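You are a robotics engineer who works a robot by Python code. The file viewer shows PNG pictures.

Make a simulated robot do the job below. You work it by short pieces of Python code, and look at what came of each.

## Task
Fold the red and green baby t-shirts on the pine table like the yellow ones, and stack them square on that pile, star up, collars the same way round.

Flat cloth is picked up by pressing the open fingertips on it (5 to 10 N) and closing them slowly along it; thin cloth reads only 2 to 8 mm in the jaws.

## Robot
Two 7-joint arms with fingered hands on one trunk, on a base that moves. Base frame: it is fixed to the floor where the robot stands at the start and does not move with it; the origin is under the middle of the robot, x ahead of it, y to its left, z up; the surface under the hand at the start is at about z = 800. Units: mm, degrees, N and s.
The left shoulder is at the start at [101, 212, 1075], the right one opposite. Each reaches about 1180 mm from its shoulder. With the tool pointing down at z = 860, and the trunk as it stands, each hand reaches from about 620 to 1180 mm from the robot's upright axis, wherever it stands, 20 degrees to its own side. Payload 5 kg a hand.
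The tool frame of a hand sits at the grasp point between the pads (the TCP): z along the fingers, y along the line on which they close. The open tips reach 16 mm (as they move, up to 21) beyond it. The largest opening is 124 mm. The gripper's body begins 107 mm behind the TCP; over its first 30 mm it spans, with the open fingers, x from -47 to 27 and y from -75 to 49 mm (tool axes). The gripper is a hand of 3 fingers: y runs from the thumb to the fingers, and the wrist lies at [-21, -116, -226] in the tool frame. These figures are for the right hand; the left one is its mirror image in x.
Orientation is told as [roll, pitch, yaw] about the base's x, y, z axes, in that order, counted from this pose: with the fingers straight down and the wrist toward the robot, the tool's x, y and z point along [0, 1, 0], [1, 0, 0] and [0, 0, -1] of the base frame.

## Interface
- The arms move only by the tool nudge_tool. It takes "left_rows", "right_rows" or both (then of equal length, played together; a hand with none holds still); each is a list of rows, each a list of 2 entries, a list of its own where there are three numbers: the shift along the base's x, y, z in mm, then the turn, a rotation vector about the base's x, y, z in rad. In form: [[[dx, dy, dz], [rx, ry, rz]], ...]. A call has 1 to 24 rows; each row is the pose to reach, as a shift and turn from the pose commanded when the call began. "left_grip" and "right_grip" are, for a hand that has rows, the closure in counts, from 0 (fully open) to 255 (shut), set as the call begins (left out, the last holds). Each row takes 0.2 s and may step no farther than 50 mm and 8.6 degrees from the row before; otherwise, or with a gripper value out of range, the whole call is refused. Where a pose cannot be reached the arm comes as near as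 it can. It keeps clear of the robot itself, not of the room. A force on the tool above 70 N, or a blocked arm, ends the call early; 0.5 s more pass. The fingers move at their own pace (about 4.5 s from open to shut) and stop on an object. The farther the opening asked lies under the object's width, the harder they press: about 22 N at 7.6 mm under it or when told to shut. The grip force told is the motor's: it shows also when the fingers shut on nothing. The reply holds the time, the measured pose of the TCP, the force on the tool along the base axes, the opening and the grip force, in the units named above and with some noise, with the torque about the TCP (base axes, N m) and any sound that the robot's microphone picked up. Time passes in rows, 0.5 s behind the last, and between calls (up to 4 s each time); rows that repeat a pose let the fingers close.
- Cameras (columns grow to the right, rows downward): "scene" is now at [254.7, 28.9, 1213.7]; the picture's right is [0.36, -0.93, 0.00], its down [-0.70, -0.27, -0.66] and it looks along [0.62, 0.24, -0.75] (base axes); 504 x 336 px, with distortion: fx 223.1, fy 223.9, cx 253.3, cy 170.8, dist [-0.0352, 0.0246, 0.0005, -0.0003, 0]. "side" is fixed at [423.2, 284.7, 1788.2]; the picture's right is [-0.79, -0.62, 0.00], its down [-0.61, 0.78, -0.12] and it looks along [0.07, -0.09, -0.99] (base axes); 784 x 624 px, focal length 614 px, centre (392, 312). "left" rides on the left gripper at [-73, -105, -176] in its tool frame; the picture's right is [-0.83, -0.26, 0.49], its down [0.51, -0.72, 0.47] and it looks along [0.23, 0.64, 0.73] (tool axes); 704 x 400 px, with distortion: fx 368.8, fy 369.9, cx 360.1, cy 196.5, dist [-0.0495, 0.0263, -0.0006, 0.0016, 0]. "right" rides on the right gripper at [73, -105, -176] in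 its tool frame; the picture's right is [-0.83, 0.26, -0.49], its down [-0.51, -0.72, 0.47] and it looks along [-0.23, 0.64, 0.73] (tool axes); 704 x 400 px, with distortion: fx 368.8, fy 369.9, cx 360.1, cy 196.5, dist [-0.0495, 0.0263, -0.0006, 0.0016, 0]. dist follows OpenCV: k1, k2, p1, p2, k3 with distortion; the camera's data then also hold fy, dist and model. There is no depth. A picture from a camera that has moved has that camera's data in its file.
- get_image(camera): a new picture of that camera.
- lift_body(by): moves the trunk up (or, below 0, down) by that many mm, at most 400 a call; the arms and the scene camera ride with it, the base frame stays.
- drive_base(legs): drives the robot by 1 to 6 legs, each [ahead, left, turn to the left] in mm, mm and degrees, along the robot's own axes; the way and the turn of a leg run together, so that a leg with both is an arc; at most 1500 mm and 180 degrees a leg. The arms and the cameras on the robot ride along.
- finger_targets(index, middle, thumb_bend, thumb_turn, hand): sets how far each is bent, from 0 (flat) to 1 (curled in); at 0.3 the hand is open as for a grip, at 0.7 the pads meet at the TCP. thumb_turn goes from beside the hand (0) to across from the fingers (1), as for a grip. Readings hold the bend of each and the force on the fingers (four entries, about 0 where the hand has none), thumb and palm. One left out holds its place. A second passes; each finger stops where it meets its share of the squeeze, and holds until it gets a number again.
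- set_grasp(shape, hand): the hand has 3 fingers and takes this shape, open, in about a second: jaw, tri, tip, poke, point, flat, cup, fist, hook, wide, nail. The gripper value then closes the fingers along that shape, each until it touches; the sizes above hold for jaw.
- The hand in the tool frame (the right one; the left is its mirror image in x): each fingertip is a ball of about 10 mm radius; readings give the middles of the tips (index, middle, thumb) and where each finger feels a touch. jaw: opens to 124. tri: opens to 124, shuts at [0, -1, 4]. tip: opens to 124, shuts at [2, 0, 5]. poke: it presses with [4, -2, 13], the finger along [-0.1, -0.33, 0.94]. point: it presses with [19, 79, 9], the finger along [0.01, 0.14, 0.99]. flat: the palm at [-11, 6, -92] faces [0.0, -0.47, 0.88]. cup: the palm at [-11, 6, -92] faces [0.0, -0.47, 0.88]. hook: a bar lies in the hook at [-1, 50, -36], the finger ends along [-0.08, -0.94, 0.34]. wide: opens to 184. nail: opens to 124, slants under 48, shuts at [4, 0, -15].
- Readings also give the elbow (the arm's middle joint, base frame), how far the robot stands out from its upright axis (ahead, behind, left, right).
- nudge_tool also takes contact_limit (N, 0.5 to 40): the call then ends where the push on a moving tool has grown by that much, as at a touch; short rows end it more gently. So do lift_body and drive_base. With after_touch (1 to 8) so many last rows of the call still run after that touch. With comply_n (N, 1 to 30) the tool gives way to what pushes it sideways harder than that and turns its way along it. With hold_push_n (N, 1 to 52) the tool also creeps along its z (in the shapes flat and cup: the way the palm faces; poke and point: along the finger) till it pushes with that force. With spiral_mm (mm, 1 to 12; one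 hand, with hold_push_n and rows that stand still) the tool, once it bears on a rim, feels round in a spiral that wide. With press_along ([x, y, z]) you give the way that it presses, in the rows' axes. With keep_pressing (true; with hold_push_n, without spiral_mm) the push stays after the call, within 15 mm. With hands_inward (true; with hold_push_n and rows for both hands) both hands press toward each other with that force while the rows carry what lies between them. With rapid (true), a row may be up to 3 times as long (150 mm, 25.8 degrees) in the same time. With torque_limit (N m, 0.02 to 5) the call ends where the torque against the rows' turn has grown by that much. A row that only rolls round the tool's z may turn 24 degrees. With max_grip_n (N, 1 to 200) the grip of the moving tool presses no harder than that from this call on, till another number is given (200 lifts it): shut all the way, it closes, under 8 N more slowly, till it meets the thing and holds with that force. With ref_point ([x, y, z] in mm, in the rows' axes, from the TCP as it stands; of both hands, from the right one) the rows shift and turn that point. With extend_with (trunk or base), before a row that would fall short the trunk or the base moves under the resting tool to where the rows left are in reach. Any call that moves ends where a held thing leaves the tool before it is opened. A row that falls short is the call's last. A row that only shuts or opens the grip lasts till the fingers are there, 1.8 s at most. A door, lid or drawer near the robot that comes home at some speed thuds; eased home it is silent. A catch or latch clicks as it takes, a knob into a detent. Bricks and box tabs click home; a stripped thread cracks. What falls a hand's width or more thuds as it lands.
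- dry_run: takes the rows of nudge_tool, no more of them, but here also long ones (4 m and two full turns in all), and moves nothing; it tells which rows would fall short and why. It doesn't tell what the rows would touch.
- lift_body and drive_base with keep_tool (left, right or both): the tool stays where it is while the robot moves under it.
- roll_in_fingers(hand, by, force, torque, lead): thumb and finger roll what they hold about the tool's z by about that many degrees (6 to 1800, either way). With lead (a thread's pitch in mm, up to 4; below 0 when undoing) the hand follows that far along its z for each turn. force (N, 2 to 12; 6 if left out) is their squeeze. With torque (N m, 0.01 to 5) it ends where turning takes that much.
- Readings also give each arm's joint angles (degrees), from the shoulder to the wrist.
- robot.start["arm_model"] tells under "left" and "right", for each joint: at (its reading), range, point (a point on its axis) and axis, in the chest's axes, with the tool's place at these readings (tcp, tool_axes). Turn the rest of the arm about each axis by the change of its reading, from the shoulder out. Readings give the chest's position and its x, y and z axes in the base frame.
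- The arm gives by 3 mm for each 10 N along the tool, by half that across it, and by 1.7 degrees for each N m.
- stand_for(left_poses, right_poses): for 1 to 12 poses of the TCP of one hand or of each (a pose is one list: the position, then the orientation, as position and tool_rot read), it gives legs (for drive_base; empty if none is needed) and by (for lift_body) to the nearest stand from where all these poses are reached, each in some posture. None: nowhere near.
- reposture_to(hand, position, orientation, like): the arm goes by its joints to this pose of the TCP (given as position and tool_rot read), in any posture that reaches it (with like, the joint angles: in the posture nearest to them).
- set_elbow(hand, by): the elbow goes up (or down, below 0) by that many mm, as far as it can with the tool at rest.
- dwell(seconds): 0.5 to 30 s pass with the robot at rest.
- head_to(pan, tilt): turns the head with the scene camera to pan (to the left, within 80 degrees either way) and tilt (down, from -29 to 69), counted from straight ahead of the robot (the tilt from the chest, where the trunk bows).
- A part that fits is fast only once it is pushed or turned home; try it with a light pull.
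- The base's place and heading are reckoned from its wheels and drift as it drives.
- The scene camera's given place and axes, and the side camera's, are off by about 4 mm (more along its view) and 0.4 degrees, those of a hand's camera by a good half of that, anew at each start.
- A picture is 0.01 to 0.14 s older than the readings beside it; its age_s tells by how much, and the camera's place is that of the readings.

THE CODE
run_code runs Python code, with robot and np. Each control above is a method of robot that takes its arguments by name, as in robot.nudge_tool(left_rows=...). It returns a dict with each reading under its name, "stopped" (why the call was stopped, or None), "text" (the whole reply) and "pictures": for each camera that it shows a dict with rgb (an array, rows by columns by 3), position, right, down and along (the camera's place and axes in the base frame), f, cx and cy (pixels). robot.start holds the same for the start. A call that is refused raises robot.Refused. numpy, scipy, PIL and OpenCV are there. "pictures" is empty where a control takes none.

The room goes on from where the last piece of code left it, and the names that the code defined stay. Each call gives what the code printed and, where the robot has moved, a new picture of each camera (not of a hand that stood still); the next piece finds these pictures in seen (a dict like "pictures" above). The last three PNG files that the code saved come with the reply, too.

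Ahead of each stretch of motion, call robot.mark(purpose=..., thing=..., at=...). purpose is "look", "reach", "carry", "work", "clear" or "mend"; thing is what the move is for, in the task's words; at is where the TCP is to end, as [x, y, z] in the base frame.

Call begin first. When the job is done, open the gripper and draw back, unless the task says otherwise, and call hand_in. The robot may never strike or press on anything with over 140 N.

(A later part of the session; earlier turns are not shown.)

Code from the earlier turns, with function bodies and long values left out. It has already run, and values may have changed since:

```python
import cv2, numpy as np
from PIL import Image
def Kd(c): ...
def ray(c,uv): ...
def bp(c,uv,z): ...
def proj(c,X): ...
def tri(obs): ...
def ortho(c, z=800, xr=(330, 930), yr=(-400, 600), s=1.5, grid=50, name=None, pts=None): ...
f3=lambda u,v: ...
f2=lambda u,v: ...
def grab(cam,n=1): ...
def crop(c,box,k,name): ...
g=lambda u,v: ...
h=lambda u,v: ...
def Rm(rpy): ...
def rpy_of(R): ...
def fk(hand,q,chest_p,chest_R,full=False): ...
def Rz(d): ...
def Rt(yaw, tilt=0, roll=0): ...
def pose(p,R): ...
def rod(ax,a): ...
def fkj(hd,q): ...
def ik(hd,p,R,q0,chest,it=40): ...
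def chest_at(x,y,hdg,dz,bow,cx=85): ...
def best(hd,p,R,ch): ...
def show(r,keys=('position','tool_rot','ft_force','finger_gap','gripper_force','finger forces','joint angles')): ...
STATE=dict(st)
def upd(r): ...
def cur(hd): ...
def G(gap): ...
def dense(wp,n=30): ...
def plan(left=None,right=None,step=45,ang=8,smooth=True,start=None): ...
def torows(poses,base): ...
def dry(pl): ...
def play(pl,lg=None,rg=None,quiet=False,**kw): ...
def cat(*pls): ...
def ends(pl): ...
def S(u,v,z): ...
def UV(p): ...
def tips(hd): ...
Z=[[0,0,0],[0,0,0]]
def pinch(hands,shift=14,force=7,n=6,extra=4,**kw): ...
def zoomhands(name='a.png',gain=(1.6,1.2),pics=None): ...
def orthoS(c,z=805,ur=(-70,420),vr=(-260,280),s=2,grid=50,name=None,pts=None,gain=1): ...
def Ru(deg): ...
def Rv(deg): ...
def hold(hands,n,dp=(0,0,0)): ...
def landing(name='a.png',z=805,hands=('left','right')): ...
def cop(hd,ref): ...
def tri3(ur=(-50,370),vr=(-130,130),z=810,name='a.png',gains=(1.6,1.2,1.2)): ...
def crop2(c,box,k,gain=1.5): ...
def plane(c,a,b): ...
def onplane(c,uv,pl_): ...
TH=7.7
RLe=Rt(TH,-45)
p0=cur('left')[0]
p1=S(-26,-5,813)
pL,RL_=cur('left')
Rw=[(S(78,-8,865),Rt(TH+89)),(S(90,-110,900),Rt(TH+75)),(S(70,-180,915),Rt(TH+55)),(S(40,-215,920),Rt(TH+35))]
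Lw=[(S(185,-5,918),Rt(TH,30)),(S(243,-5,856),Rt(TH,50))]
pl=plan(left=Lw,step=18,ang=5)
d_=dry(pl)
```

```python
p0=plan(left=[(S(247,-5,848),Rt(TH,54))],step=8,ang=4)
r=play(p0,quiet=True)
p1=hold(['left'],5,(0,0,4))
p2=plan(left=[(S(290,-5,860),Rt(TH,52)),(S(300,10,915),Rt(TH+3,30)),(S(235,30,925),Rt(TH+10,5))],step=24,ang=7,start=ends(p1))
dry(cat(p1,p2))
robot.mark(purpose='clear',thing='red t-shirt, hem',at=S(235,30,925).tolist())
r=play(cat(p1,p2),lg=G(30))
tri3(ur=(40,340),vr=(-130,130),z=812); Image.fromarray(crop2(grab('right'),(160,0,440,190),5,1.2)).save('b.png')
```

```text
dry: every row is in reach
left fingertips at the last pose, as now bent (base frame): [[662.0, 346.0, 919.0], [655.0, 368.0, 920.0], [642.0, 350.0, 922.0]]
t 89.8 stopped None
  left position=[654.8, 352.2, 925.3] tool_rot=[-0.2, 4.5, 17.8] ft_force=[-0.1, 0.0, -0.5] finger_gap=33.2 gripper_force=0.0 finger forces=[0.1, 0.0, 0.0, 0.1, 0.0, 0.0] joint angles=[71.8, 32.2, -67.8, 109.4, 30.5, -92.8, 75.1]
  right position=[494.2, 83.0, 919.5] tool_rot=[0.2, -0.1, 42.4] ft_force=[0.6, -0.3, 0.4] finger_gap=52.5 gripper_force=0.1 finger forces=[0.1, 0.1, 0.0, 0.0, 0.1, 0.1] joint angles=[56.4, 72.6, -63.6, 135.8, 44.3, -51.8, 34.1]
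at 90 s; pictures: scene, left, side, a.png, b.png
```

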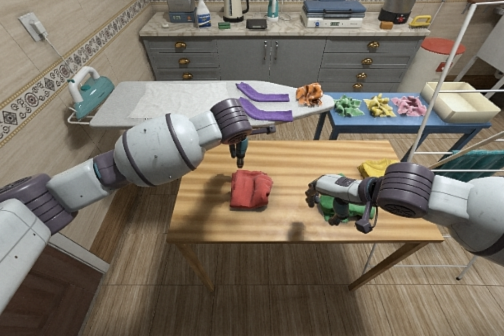

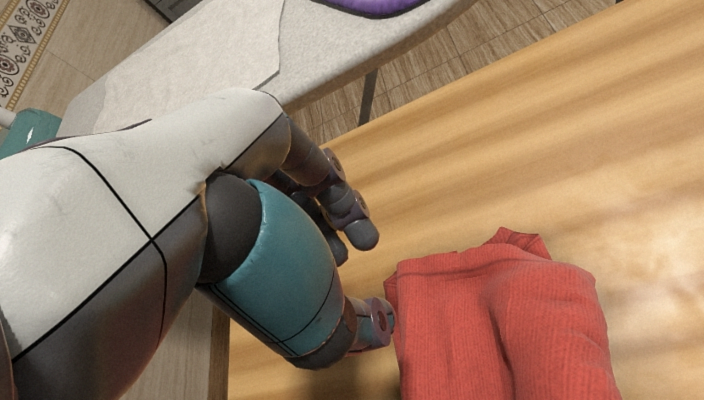

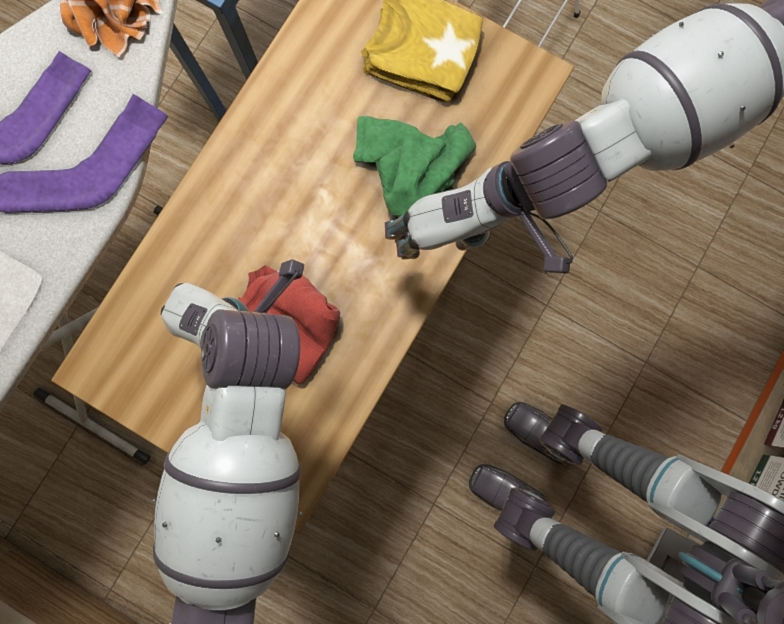

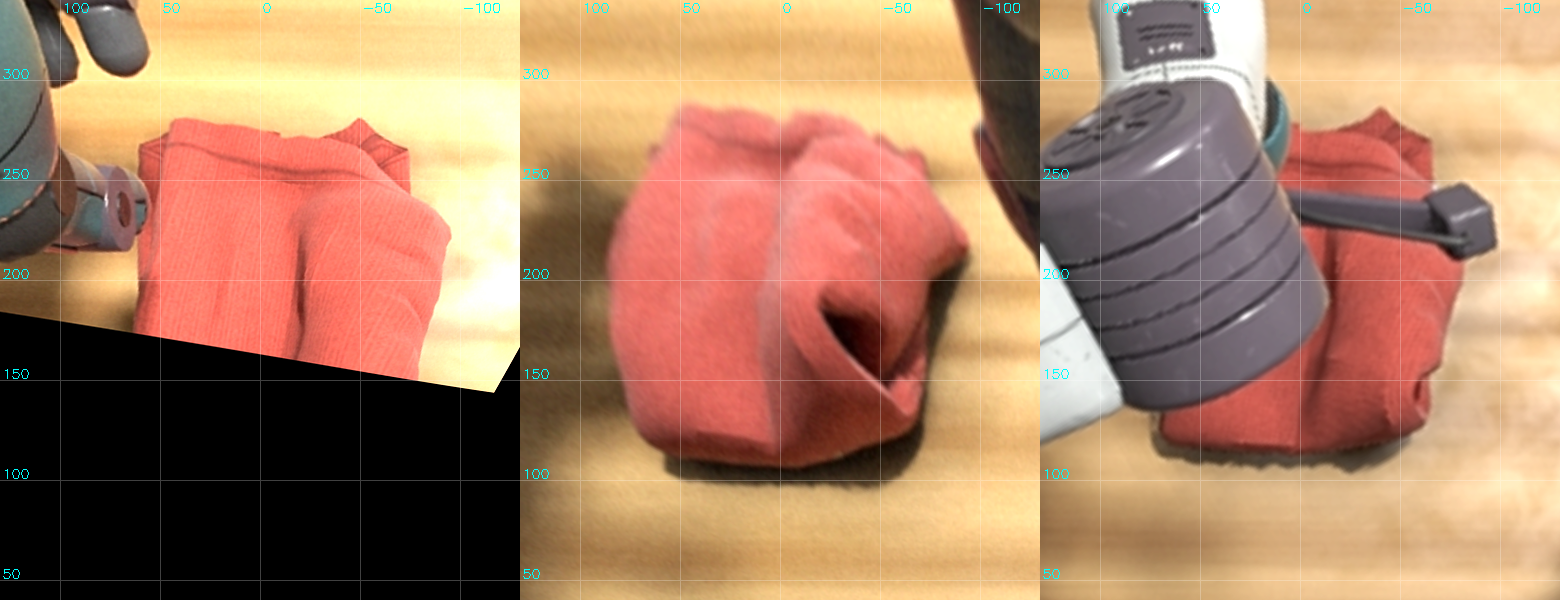

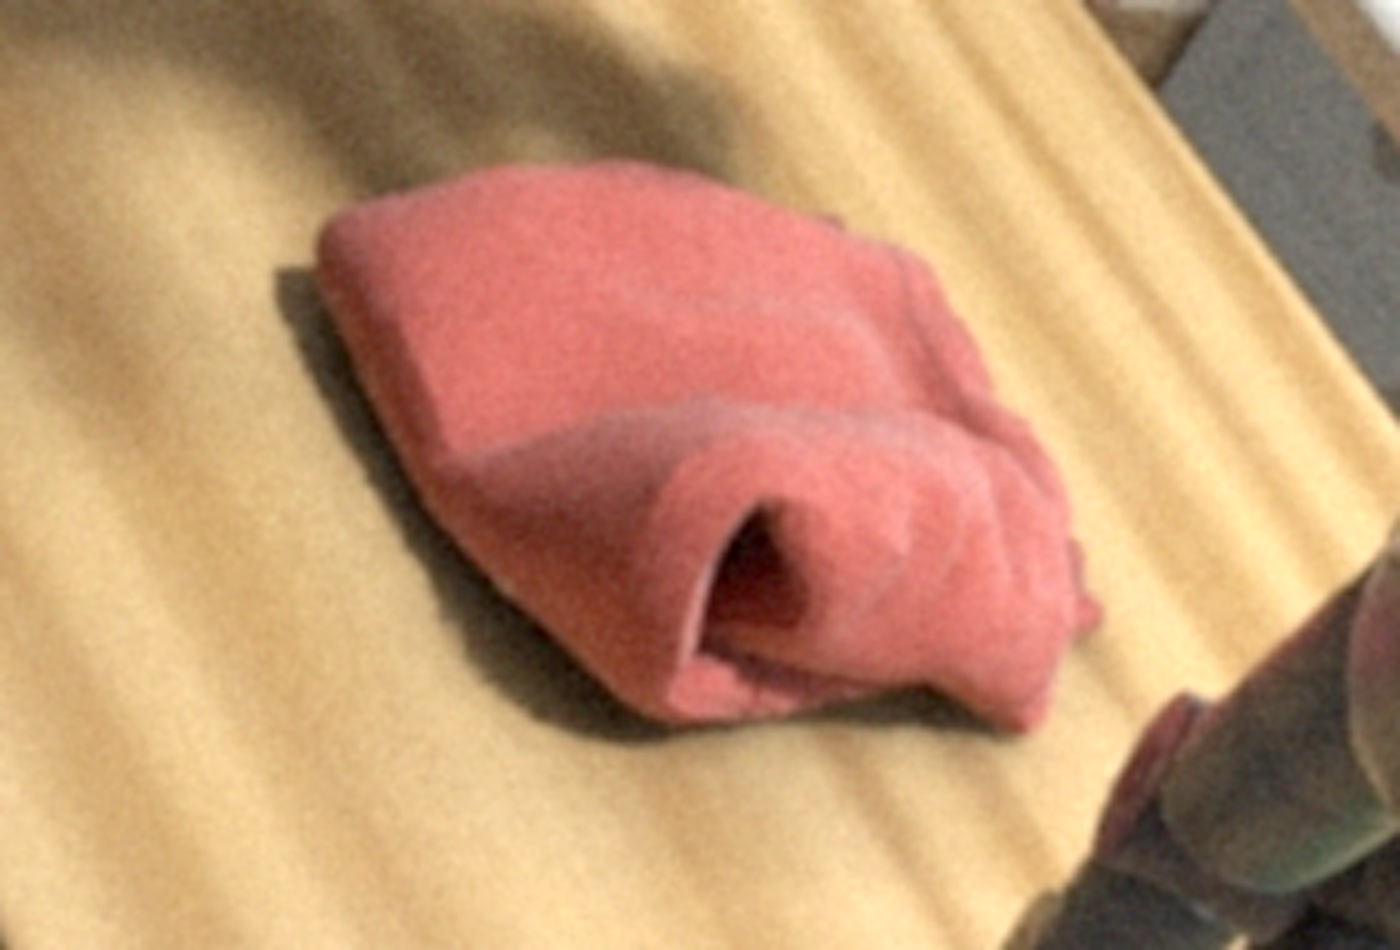

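```python
C0=np.array([198.,0]); h0=np.array([156.,-6]); y0=55
def rot2(d): a=np.radians(d); return np.array([[np.cos(a),-np.sin(a)],[np.sin(a),np.cos(a)]])
def spin(C0,h0,y0,path,z):
    # path: list of (centre, turn)
    return [(S(*(np.array(C)+rot2(a)@(h0-C0)),z),Rt(TH+y0+a)) for C,a in path]
app=[(S(175,5,895),Rt(TH+y0-10)),(S(*h0,862),Rt(TH+y0)),(S(*h0,830),Rt(TH+y0))]
path=[((198-60*t,-70*t),-180*t) for t in np.linspace(0,1,9)[1:]]+[((34,-100),-180)]
pl=plan(left=app,step=22,ang=7); dry(pl)
dry(plan(left=app+spin(C0,h0,y0,path,823)))
```

```text
dry: every row is in reach
left fingertips at the last pose, as now bent (base frame): [[600.0, 324.0, 825.0], [579.0, 335.0, 825.0], [569.0, 283.0, 827.0]]
dry: every row is in reach
left fingertips at the last pose, as now bent (base frame): [[495.0, 189.0, 818.0], [515.0, 179.0, 818.0], [526.0, 231.0, 820.0]]
at 90 s; pictures: scene, side
```

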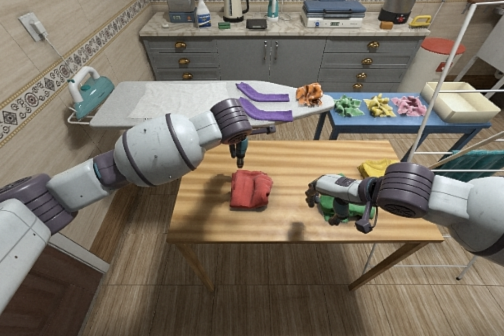

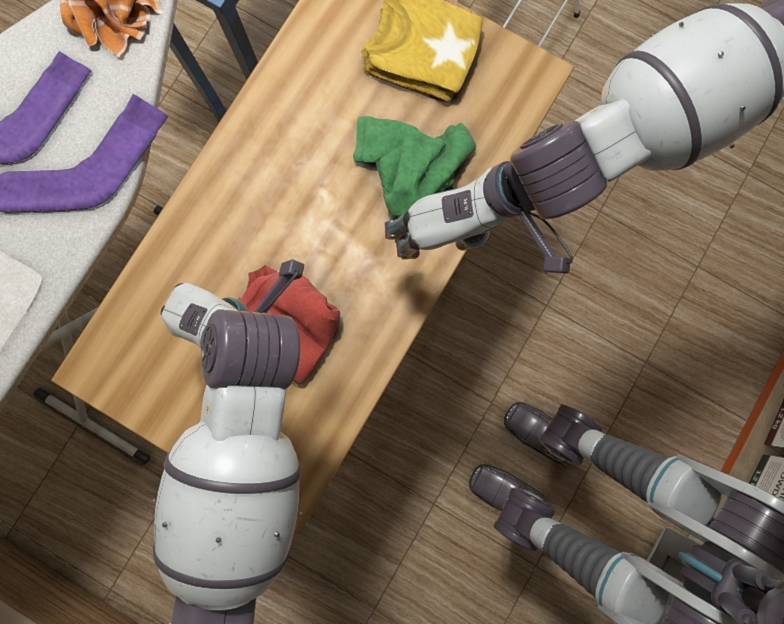

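```python
Rw=[(S(-10,-190,900),Rt(TH+22,-15)),(S(-60,-140,860),Rt(TH+8,-36)),(S(-80,-105,825),Rt(TH,-48))]
pl=plan(left=app,right=Rw,step=24,ang=7); d_=dry(pl)
robot.mark(purpose='reach',thing='red t-shirt, folded',at=S(*h0,823).tolist())
r=play(pl,lg=G(58),rg=G(68)); ref=dict(STATE)
r=upd(robot.nudge_tool(left_rows=[Z]*6,hold_push_n=5)); show(r); print(cop('left',ref)); print(UV(tips('left')).round(0))
tri3(ur=(40,340),vr=(-130,130),z=812)
```

```text
dry: right hand would fall short: row 5, 6, 7, 8, 9, 10 (row 5: joint 4 at its end (1 is at the shoulder); short by 7.0 mm and 2.0 degrees; another posture of the arm reaches the last pose; with extend_with the robot looks for a place from which the rows are in reach)
left fingertips at the last pose, as now bent (base frame): [[600.0, 324.0, 825.0], [579.0, 335.0, 825.0], [569.0, 283.0, 827.0]]
right fingertips at the last pose, as now bent (base frame): [[387.0, 188.0, 848.0], [390.0, 165.0, 848.0], [338.0, 173.0, 795.0]]
t 91.5 stopped None
  left position=[602.5, 321.2, 895.0] tool_rot=[-0.1, 0.4, 52.3] ft_force=[-0.1, 0.1, 0.0] finger_gap=57.1 gripper_force=0.1 finger forces=[0.1, 0.0, 0.0, 0.0, 0.1, 0.0] joint angles=[74.9, 24.7, -79.4, 109.4, 28.4, -114.9, 116.1]
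  right position=[448.6, 100.4, 900.2] tool_rot=[0.1, -13.2, 31.3] ft_force=[0.3, -0.3, 0.2] finger_gap=66.0 gripper_force=0.1 finger forces=[0.0, 0.1, 0.0, 0.0, 0.0, 0.0] joint angles=[39.0, 73.8, -61.7, 143.8, 4.8, -50.5, 64.6]
t 93.0 stopped None
  left position=[601.5, 320.5, 882.8] tool_rot=[0.0, 0.4, 52.2] ft_force=[-0.2, 0.3, -0.2] finger_gap=57.1 gripper_force=0.1 finger forces=[0.0, 0.1, 0.1, 0.1, 0.0, 0.0] joint angles=[74.0, 24.6, -79.8, 108.8, 27.6, -114.0, 116.1]
  right position=[448.6, 99.9, 900.0] tool_rot=[0.1, -13.1, 31.3] ft_force=[0.3, -0.1, 0.1] finger_gap=66.0 gripper_force=0.0 finger forces=[0.0, 0.0, 0.1, 0.0, 0.1, 0.0] joint angles=[39.1, 73.8, -61.7, 143.8, 4.9, -50.5, 64.5]
(array([-0.1,  0.2, -0.2]), array([101., -51., -77.]))
[[211.  26.]
 [195.  44.]
 [149. -22.]]
at 93 s; pictures: scene, right, left, side, a.png
```

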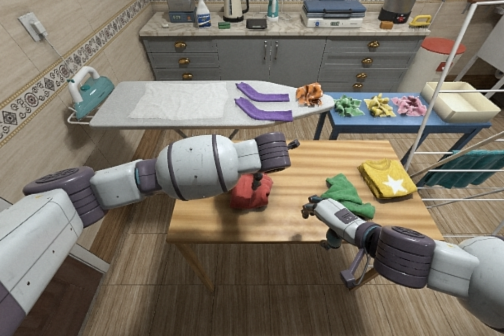

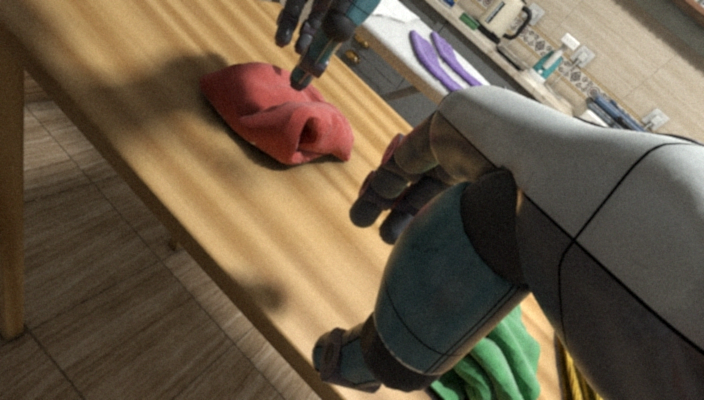

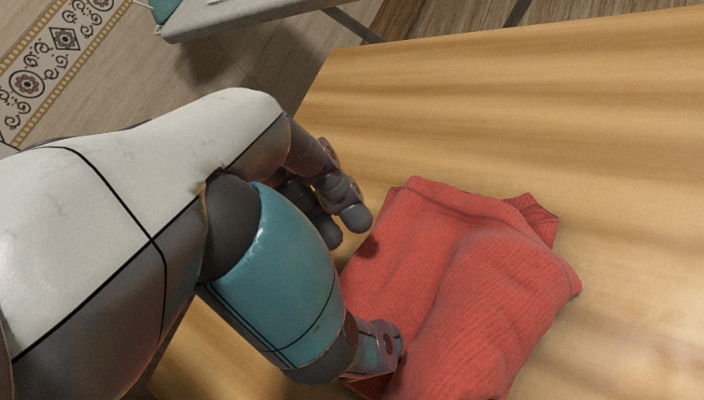

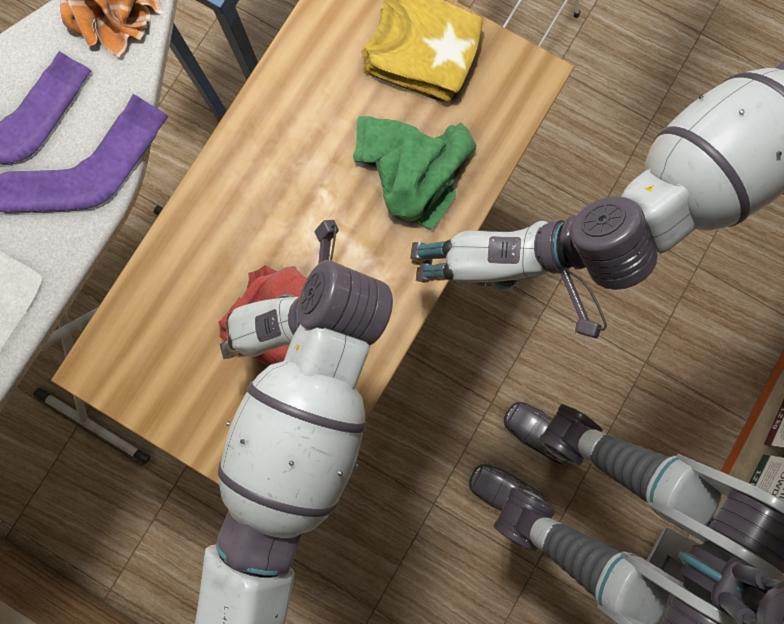

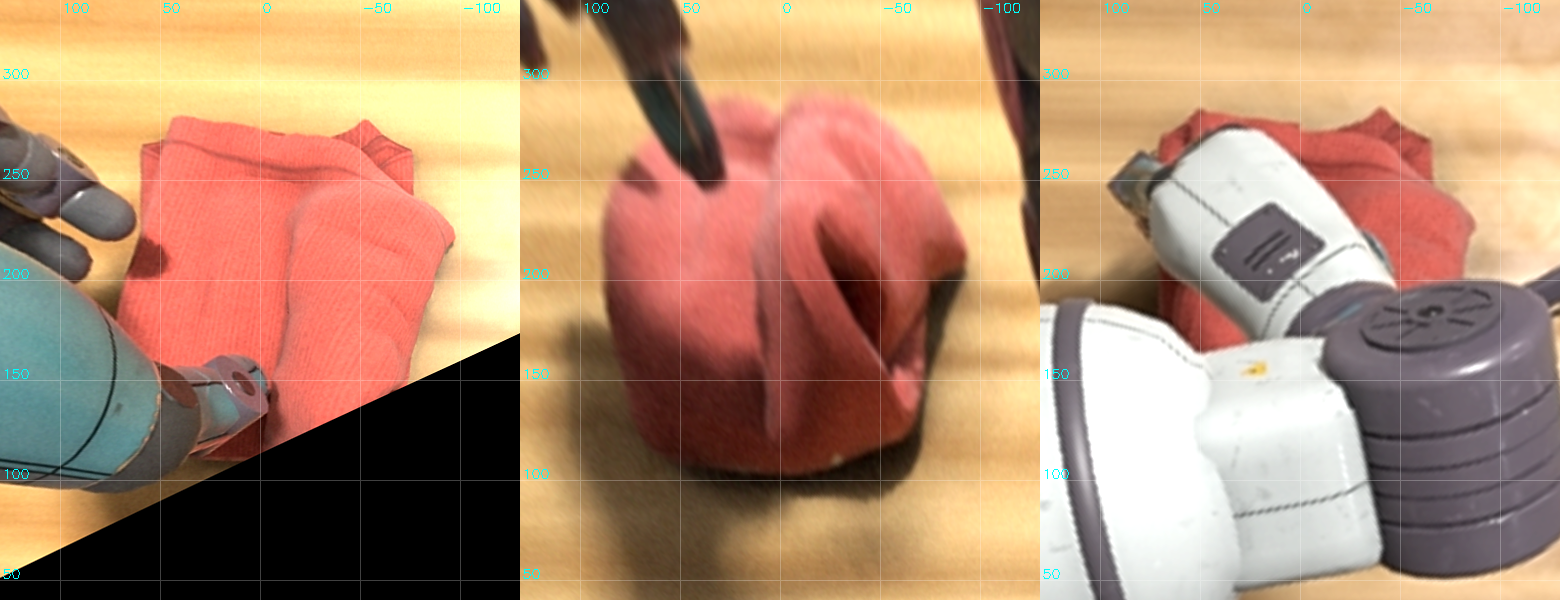

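```python
def ok(pl):
    return 'every row' in dry(pl)['text'].split('\n')[0]
y0=50; h0=np.array([160.,-8])
app=[(S(166,2,872),Rt(TH+47)),(S(*h0,856),Rt(TH+y0)),(S(*h0,832),Rt(TH+y0))]
Rw=[(S(8,-185,878),Rt(TH+22,-32)),(S(-40,-150,850),Rt(TH+12,-48)),(S(-75,-108,820),Rt(TH,-50))]
pl=plan(left=app,right=Rw,step=24,ang=7)
if ok(pl):
    r=play(pl); ref=dict(STATE)
    if not r['stopped']:
        r=upd(robot.nudge_tool(left_rows=[Z]*6,hold_push_n=5)); show(r); print(cop('left',ref)); print(UV(tips('left')).round(0))
```

```text
dry: every row is in reach
left fingertips at the last pose, as now bent (base frame): [[613.0, 332.0, 827.0], [594.0, 345.0, 827.0], [564.0, 271.0, 829.0]]
right fingertips at the last pose, as now bent (base frame): [[396.0, 186.0, 850.0], [400.0, 163.0, 851.0], [340.0, 170.0, 783.0]]
t 95.5 stopped None
  left position=[586.0, 303.8, 832.4] tool_rot=[0.1, 0.1, 57.7] ft_force=[0.0, 0.1, 0.4] finger_gap=57.6 gripper_force=0.1 finger forces=[0.1, 0.0, 0.0, 0.1, 0.0, 0.0] joint angles=[76.9, 22.2, -89.3, 105.1, 32.2, -111.9, 128.7]
  right position=[365.7, 173.5, 819.8] tool_rot=[-0.2, -50.2, 7.6] ft_force=[0.3, -0.4, -0.3] finger_gap=66.0 gripper_force=0.0 finger forces=[0.0, 0.0, 0.0, 0.0, 0.0, 0.0] joint angles=[5.1, 45.1, -64.4, 127.8, -83.5, -71.3, 97.5]
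t 96.9 stopped None
  left position=[586.0, 304.4, 825.7] tool_rot=[0.1, 0.1, 57.7] ft_force=[-0.6, 0.3, 2.0] finger_gap=59.0 gripper_force=0.0 finger forces=[0.0, 0.0, 0.0, 0.1, 0.0, 0.1] joint angles=[76.5, 22.1, -89.4, 104.5, 31.7, -111.4, 128.7]
  right position=[365.5, 173.7, 820.1] tool_rot=[-0.2, -50.2, 7.7] ft_force=[0.2, -0.4, -0.2] finger_gap=66.0 gripper_force=0.0 finger forces=[0.0, 0.0, 0.1, 0.0, 0.0, 0.0] joint angles=[5.2, 45.1, -64.4, 127.9, -83.4, -71.2, 97.5]
(array([-0.6,  0.2,  1.6]), array([-3.,  3., -1.]))
[[191.  16.]
 [173.  32.]
 [134. -39.]]
at 97 s; pictures: scene, right, left, side
```

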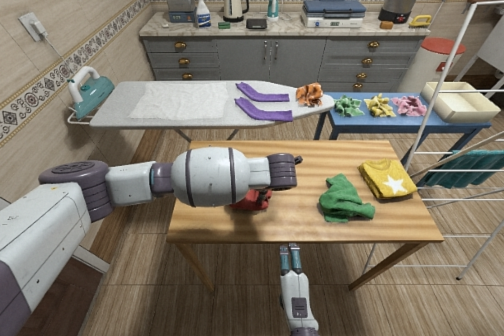

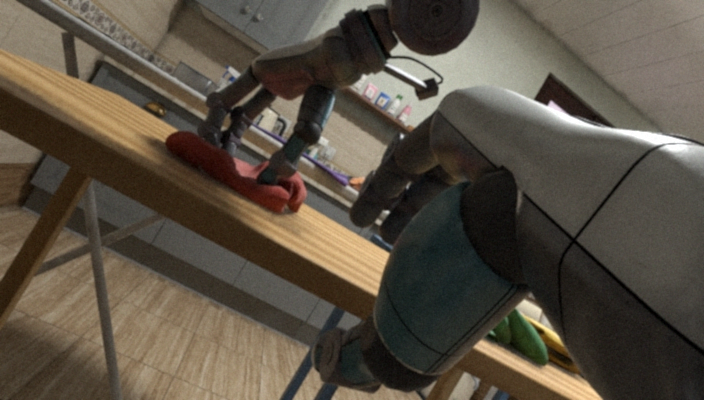

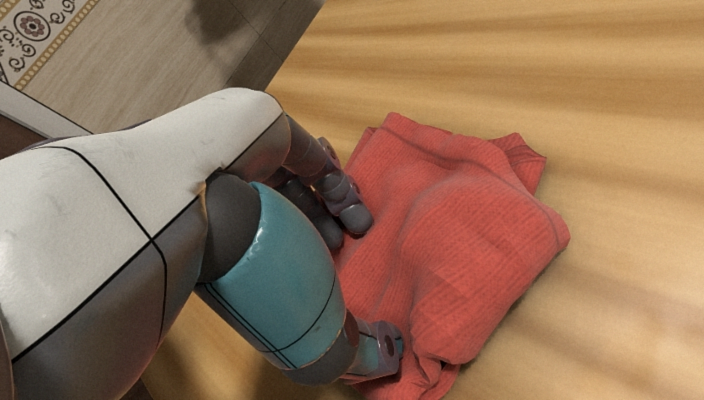

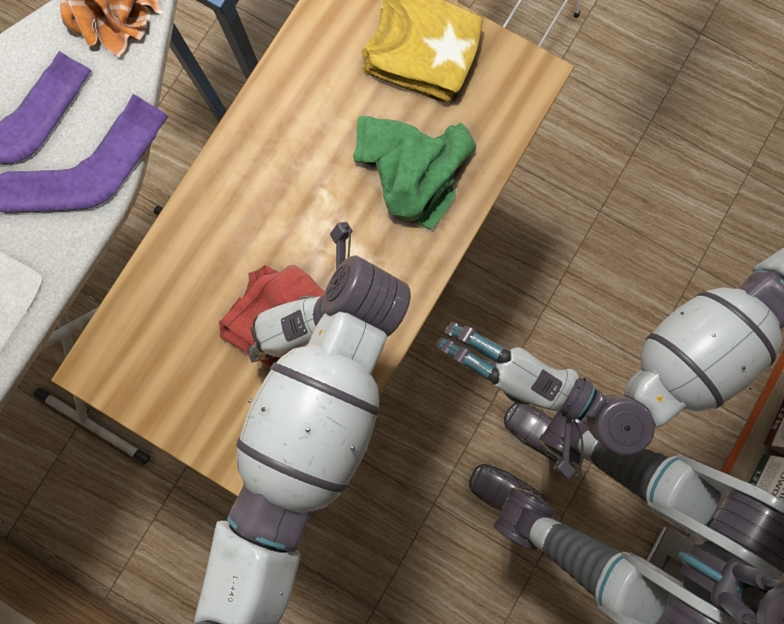

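```python
z=cur('left')[0][2]
path=[((198-85*t,-100*t),-180*t) for t in np.linspace(0,1,9)[1:]]
pl=plan(left=spin(C0,h0,y0,path,z),step=20,ang=7.9,smooth=False); print(len(pl['left']))
robot.mark(purpose='work',thing='red t-shirt, turn the collar to the edge',at=pl['left'][-1][0].tolist())
if ok(pl):
    r=play(pl,hold_push_n=4)
    tri3(ur=(-30,250),vr=(-230,30),z=810)
```

```text
23
dry: every row is in reach
left fingertips at the last pose, as now bent (base frame): [[560.0, 192.0, 820.0], [580.0, 178.0, 820.0], [609.0, 254.0, 822.0]]
t 102.1 stopped None
  left position=[588.6, 220.8, 821.4] tool_rot=[0.4, -0.2, -122.1] ft_force=[0.8, 0.7, 4.0] finger_gap=57.8 gripper_force=0.1 finger forces=[0.0, 0.1, 0.1, 0.0, 0.1, 0.0] joint angles=[93.0, 21.2, -104.2, 82.7, 118.2, -58.2, -82.8]
  right position=[365.5, 173.9, 820.3] tool_rot=[-0.2, -50.2, 7.7] ft_force=[0.1, -0.4, -0.3] finger_gap=66.0 gripper_force=0.1 finger forces=[0.0, 0.0, 0.0, 0.1, 0.0, 0.1] joint angles=[5.2, 45.1, -64.4, 127.9, -83.4, -71.2, 97.5]
at 102 s; pictures: scene, left, side, a.png
```

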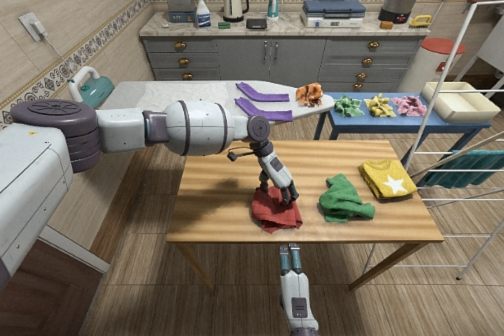

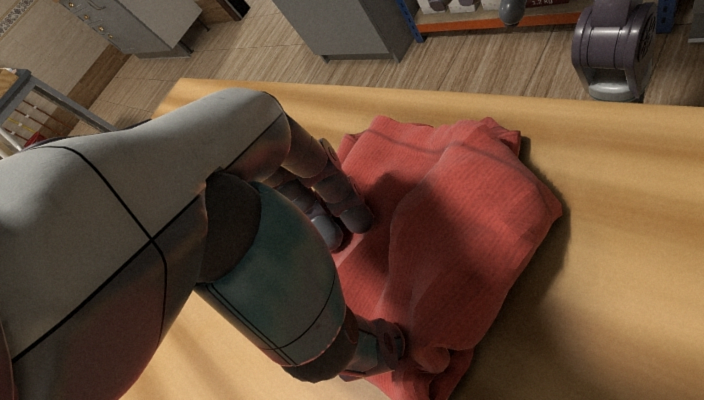

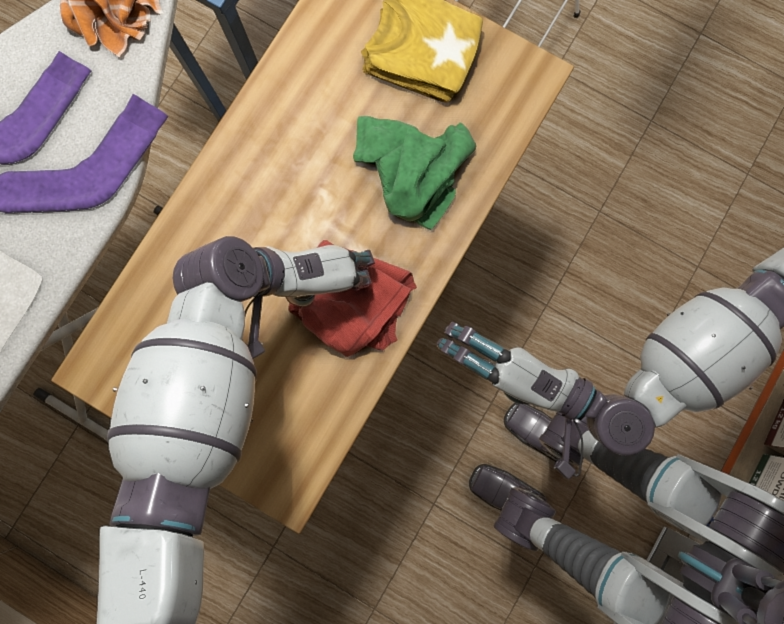

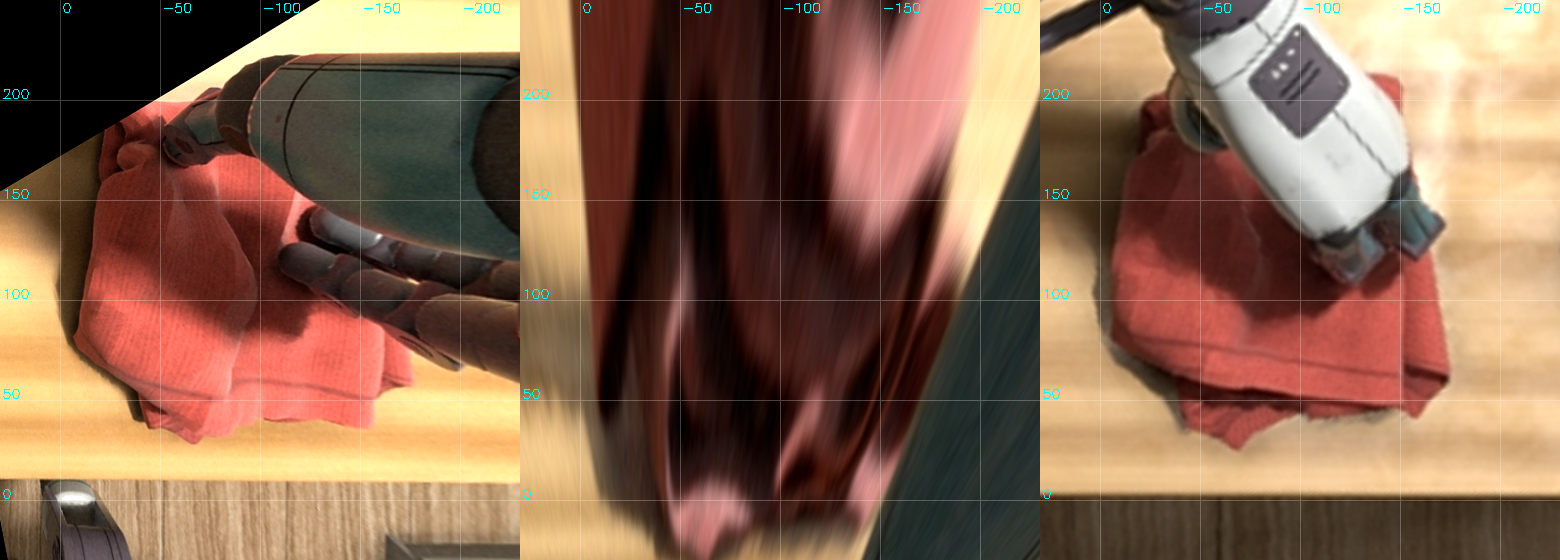

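```python
cr_=grab('right',4); cs=grab('side',4); cn=grab('scene',5)
Image.fromarray(crop2(cr_,(200,80,460,300),5,1.7)).save('a.png')
orthoS(cs,812,ur=(-10,240),vr=(-200,30),s=4,gain=1.3,name='b.png',grid=20)
Image.fromarray(crop2(cn,(330,0,504,336),4,1)).save('c.png')
```

```text
at 102 s; pictures: a.png, b.png, c.png
```

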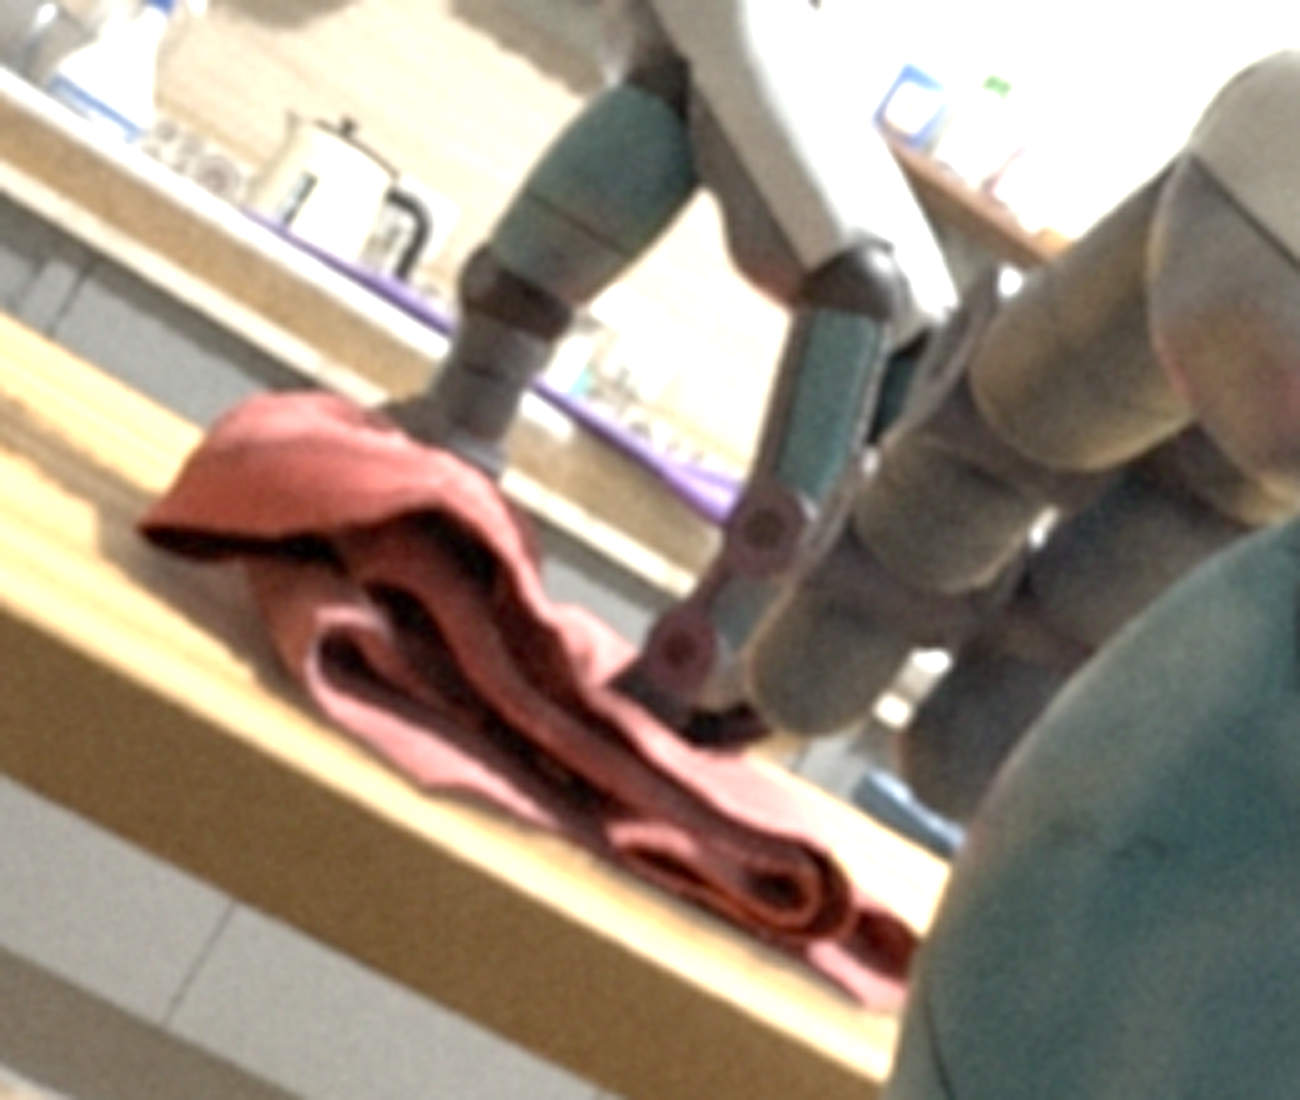

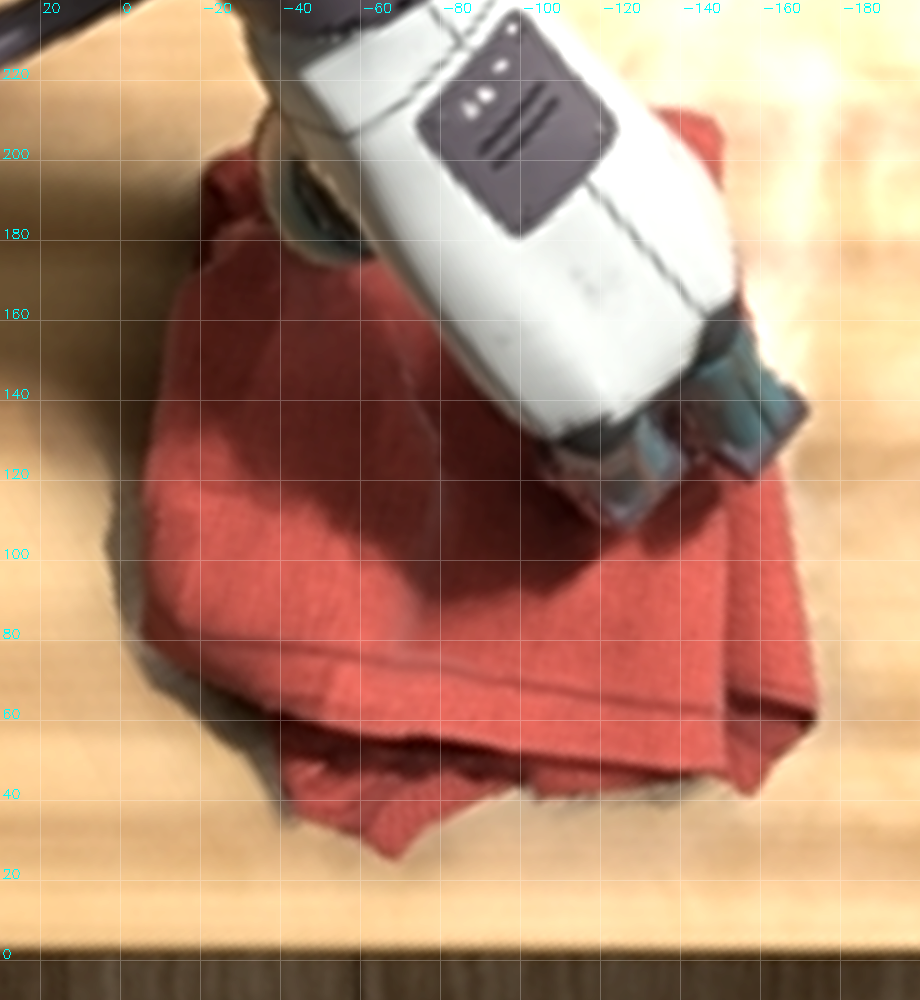

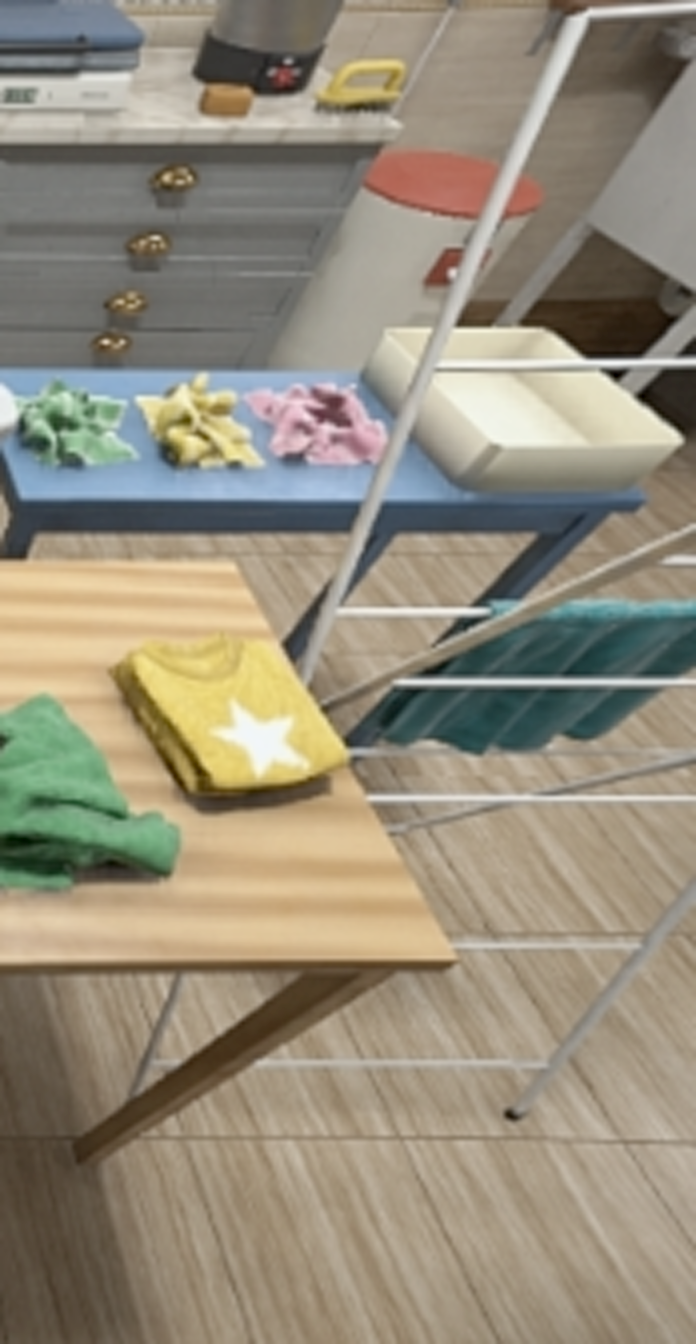

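```python
th_=tips('left')[2]; p,R=cur('left'); print(UV(tips('left')).round(0))
def about(p,R,c,a):
    q=c+Rz(a)@(p-c); q[2]=p[2]; return q,Rz(a)@R
pl={'left':[about(p,R,th_,a) for a in np.linspace(0,14,6)[1:]]}
robot.mark(purpose='mend',thing='red t-shirt, line up the halves',at=pl['left'][-1][0].tolist())
r=play(pl,hold_push_n=3)
cs=grab('side',4); orthoS(cs,812,ur=(-10,240),vr=(-220,30),s=4,gain=1.3,name='b.png',grid=20)
```

```text
[[ 121. -116.]
 [ 139. -131.]
 [ 177.  -60.]]
t 103.9 stopped None
  left position=[597.0, 216.5, 822.0] tool_rot=[0.1, -0.3, -108.4] ft_force=[-1.1, -0.1, 3.5] finger_gap=57.1 gripper_force=0.1 finger forces=[0.1, 0.0, 0.0, 0.0, 0.1, 0.1] joint angles=[93.2, 23.3, -104.5, 85.6, 115.2, -49.7, -69.7]
  right position=[365.5, 173.9, 820.3] tool_rot=[-0.2, -50.2, 7.7] ft_force=[0.2, -0.4, -0.2] finger_gap=66.0 gripper_force=0.1 finger forces=[0.0, 0.0, 0.0, 0.0, 0.0, 0.0] joint angles=[5.2, 45.1, -64.4, 127.9, -83.4, -71.2, 97.5]
at 104 s; pictures: scene, left, side, b.png
```

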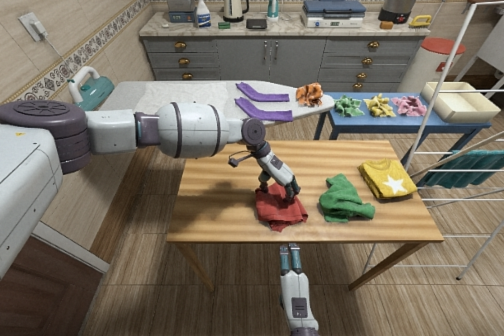

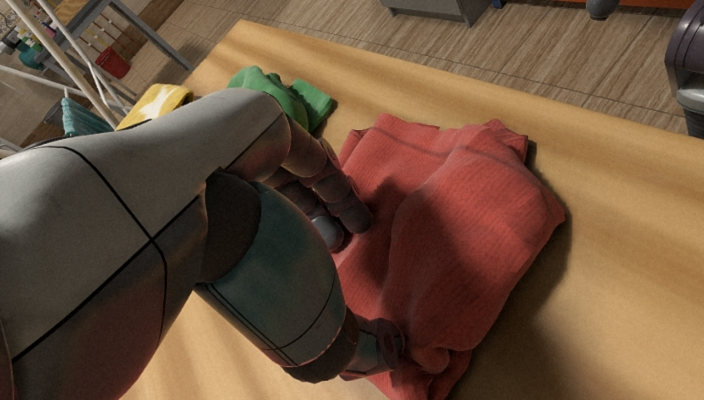

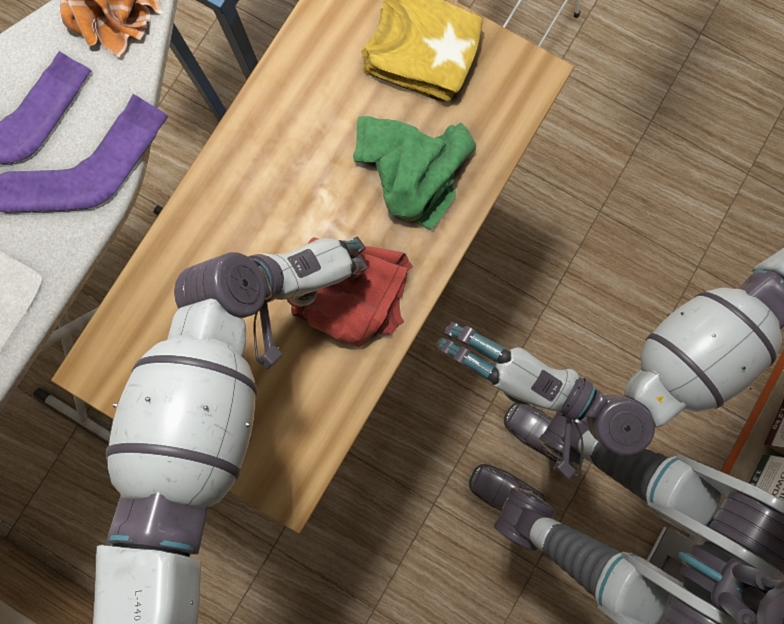

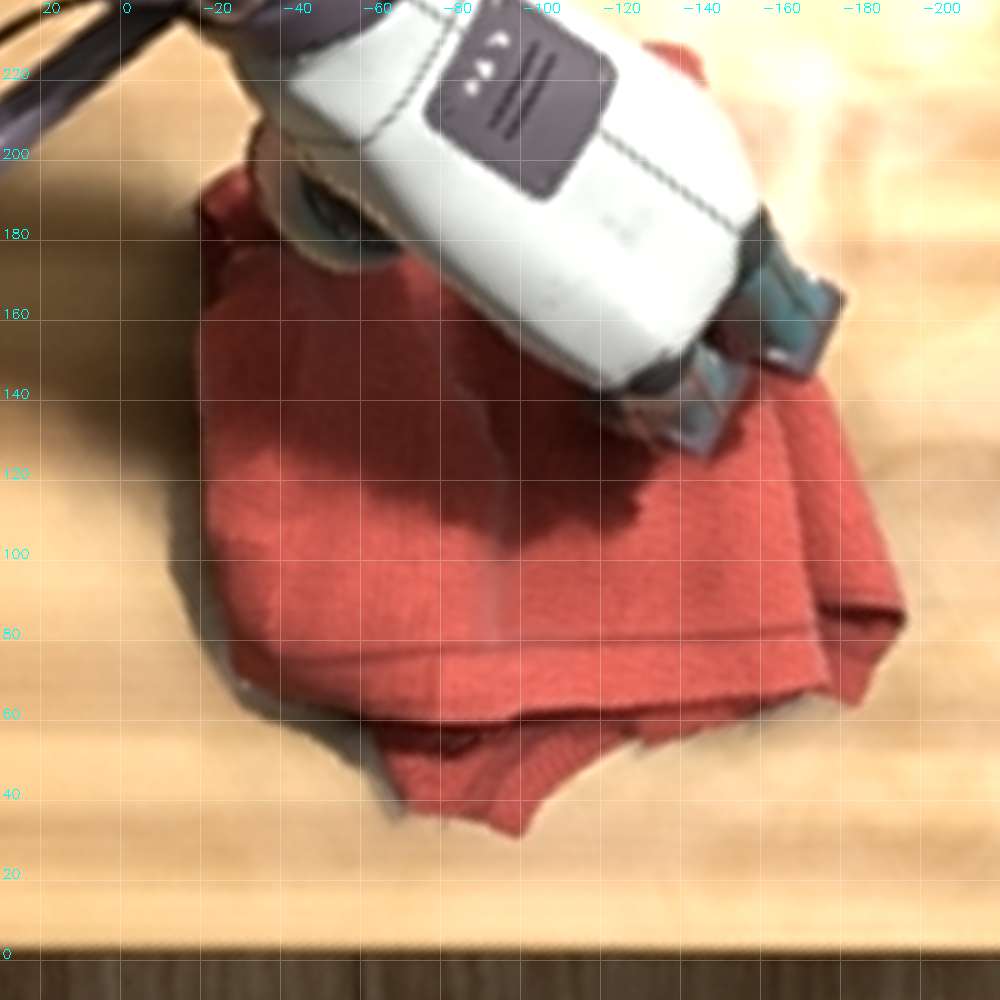

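```python
def tcp_for(hd,R,pt,which='fingers'):
    ft=np.array(STATE[hd+'_fingertips']); l=ft[:2].mean(0) if which=='fingers' else ft[2]
    return np.array(pt)-R@l
RRe=Rt(TH+5,-42)
pl=plan(right=[(tcp_for('right',RRe,S(38,-93,850)),RRe),(tcp_for('right',RRe,S(42,-92,820)),RRe)],step=18)
if ok(pl):
    robot.mark(purpose='mend',thing='red t-shirt, line up the halves',at=pl['right'][-1][0].tolist())
    r=play(pl); print(UV(tips('right')).round(0),tips('right')[:,2]); ref=dict(STATE)
    r=upd(robot.nudge_tool(right_rows=[Z]*5,hold_push_n=4,press_along=[0,0,-1])); show(r); print(tips('right')[:,2])
    cs=grab('side',3); orthoS(cs,812,ur=(-10,240),vr=(-220,30),s=4,gain=1.3,name='b.png',grid=20)
```

```text
dry: every row is in reach
right fingertips at the last pose, as now bent (base frame): [[477.0, 216.0, 819.0], [483.0, 193.0, 820.0], [414.0, 193.0, 762.0]]
t 105.6 stopped None
  left position=[597.4, 216.1, 822.2] tool_rot=[0.2, -0.3, -108.4] ft_force=[-0.4, -0.1, 2.5] finger_gap=58.1 gripper_force=0.1 finger forces=[0.0, 0.1, 0.0, 0.0, 0.0, 0.0] joint angles=[93.2, 23.3, -104.5, 85.6, 115.1, -49.7, -69.6]
  right position=[444.9, 199.8, 794.0] tool_rot=[-0.1, -42.1, 12.7] ft_force=[0.0, -0.3, 0.2] finger_gap=66.0 gripper_force=0.0 finger forces=[0.0, 0.1, 0.1, 0.0, 0.0, 0.0] joint angles=[13.6, 44.0, -60.5, 125.4, -64.0, -61.1, 90.5]
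[[  41.  -81.]
 [  44. -104.]
 [ -24.  -95.]] [819.45724556 820.15069067 761.2863647 ]
t 106.9 stopped None
  left position=[597.1, 216.0, 822.1] tool_rot=[0.1, -0.3, -108.3] ft_force=[-1.1, -0.1, 3.0] finger_gap=57.1 gripper_force=0.0 finger forces=[0.1, 0.0, 0.0, 0.0, 0.0, 0.0] joint angles=[93.2, 23.3, -104.5, 85.6, 115.1, -49.6, -69.5]
  right position=[444.5, 199.4, 787.3] tool_rot=[-0.2, -42.1, 12.7] ft_force=[0.1, -0.2, 0.2] finger_gap=66.1 gripper_force=0.1 finger forces=[0.0, 0.1, 0.0, 0.1, 0.0, 0.1] joint angles=[13.4, 43.8, -60.5, 124.5, -64.7, -60.8, 91.3]
[812.74651344 813.4701321  754.58611825]
at 107 s; pictures: scene, right, side, b.png
```

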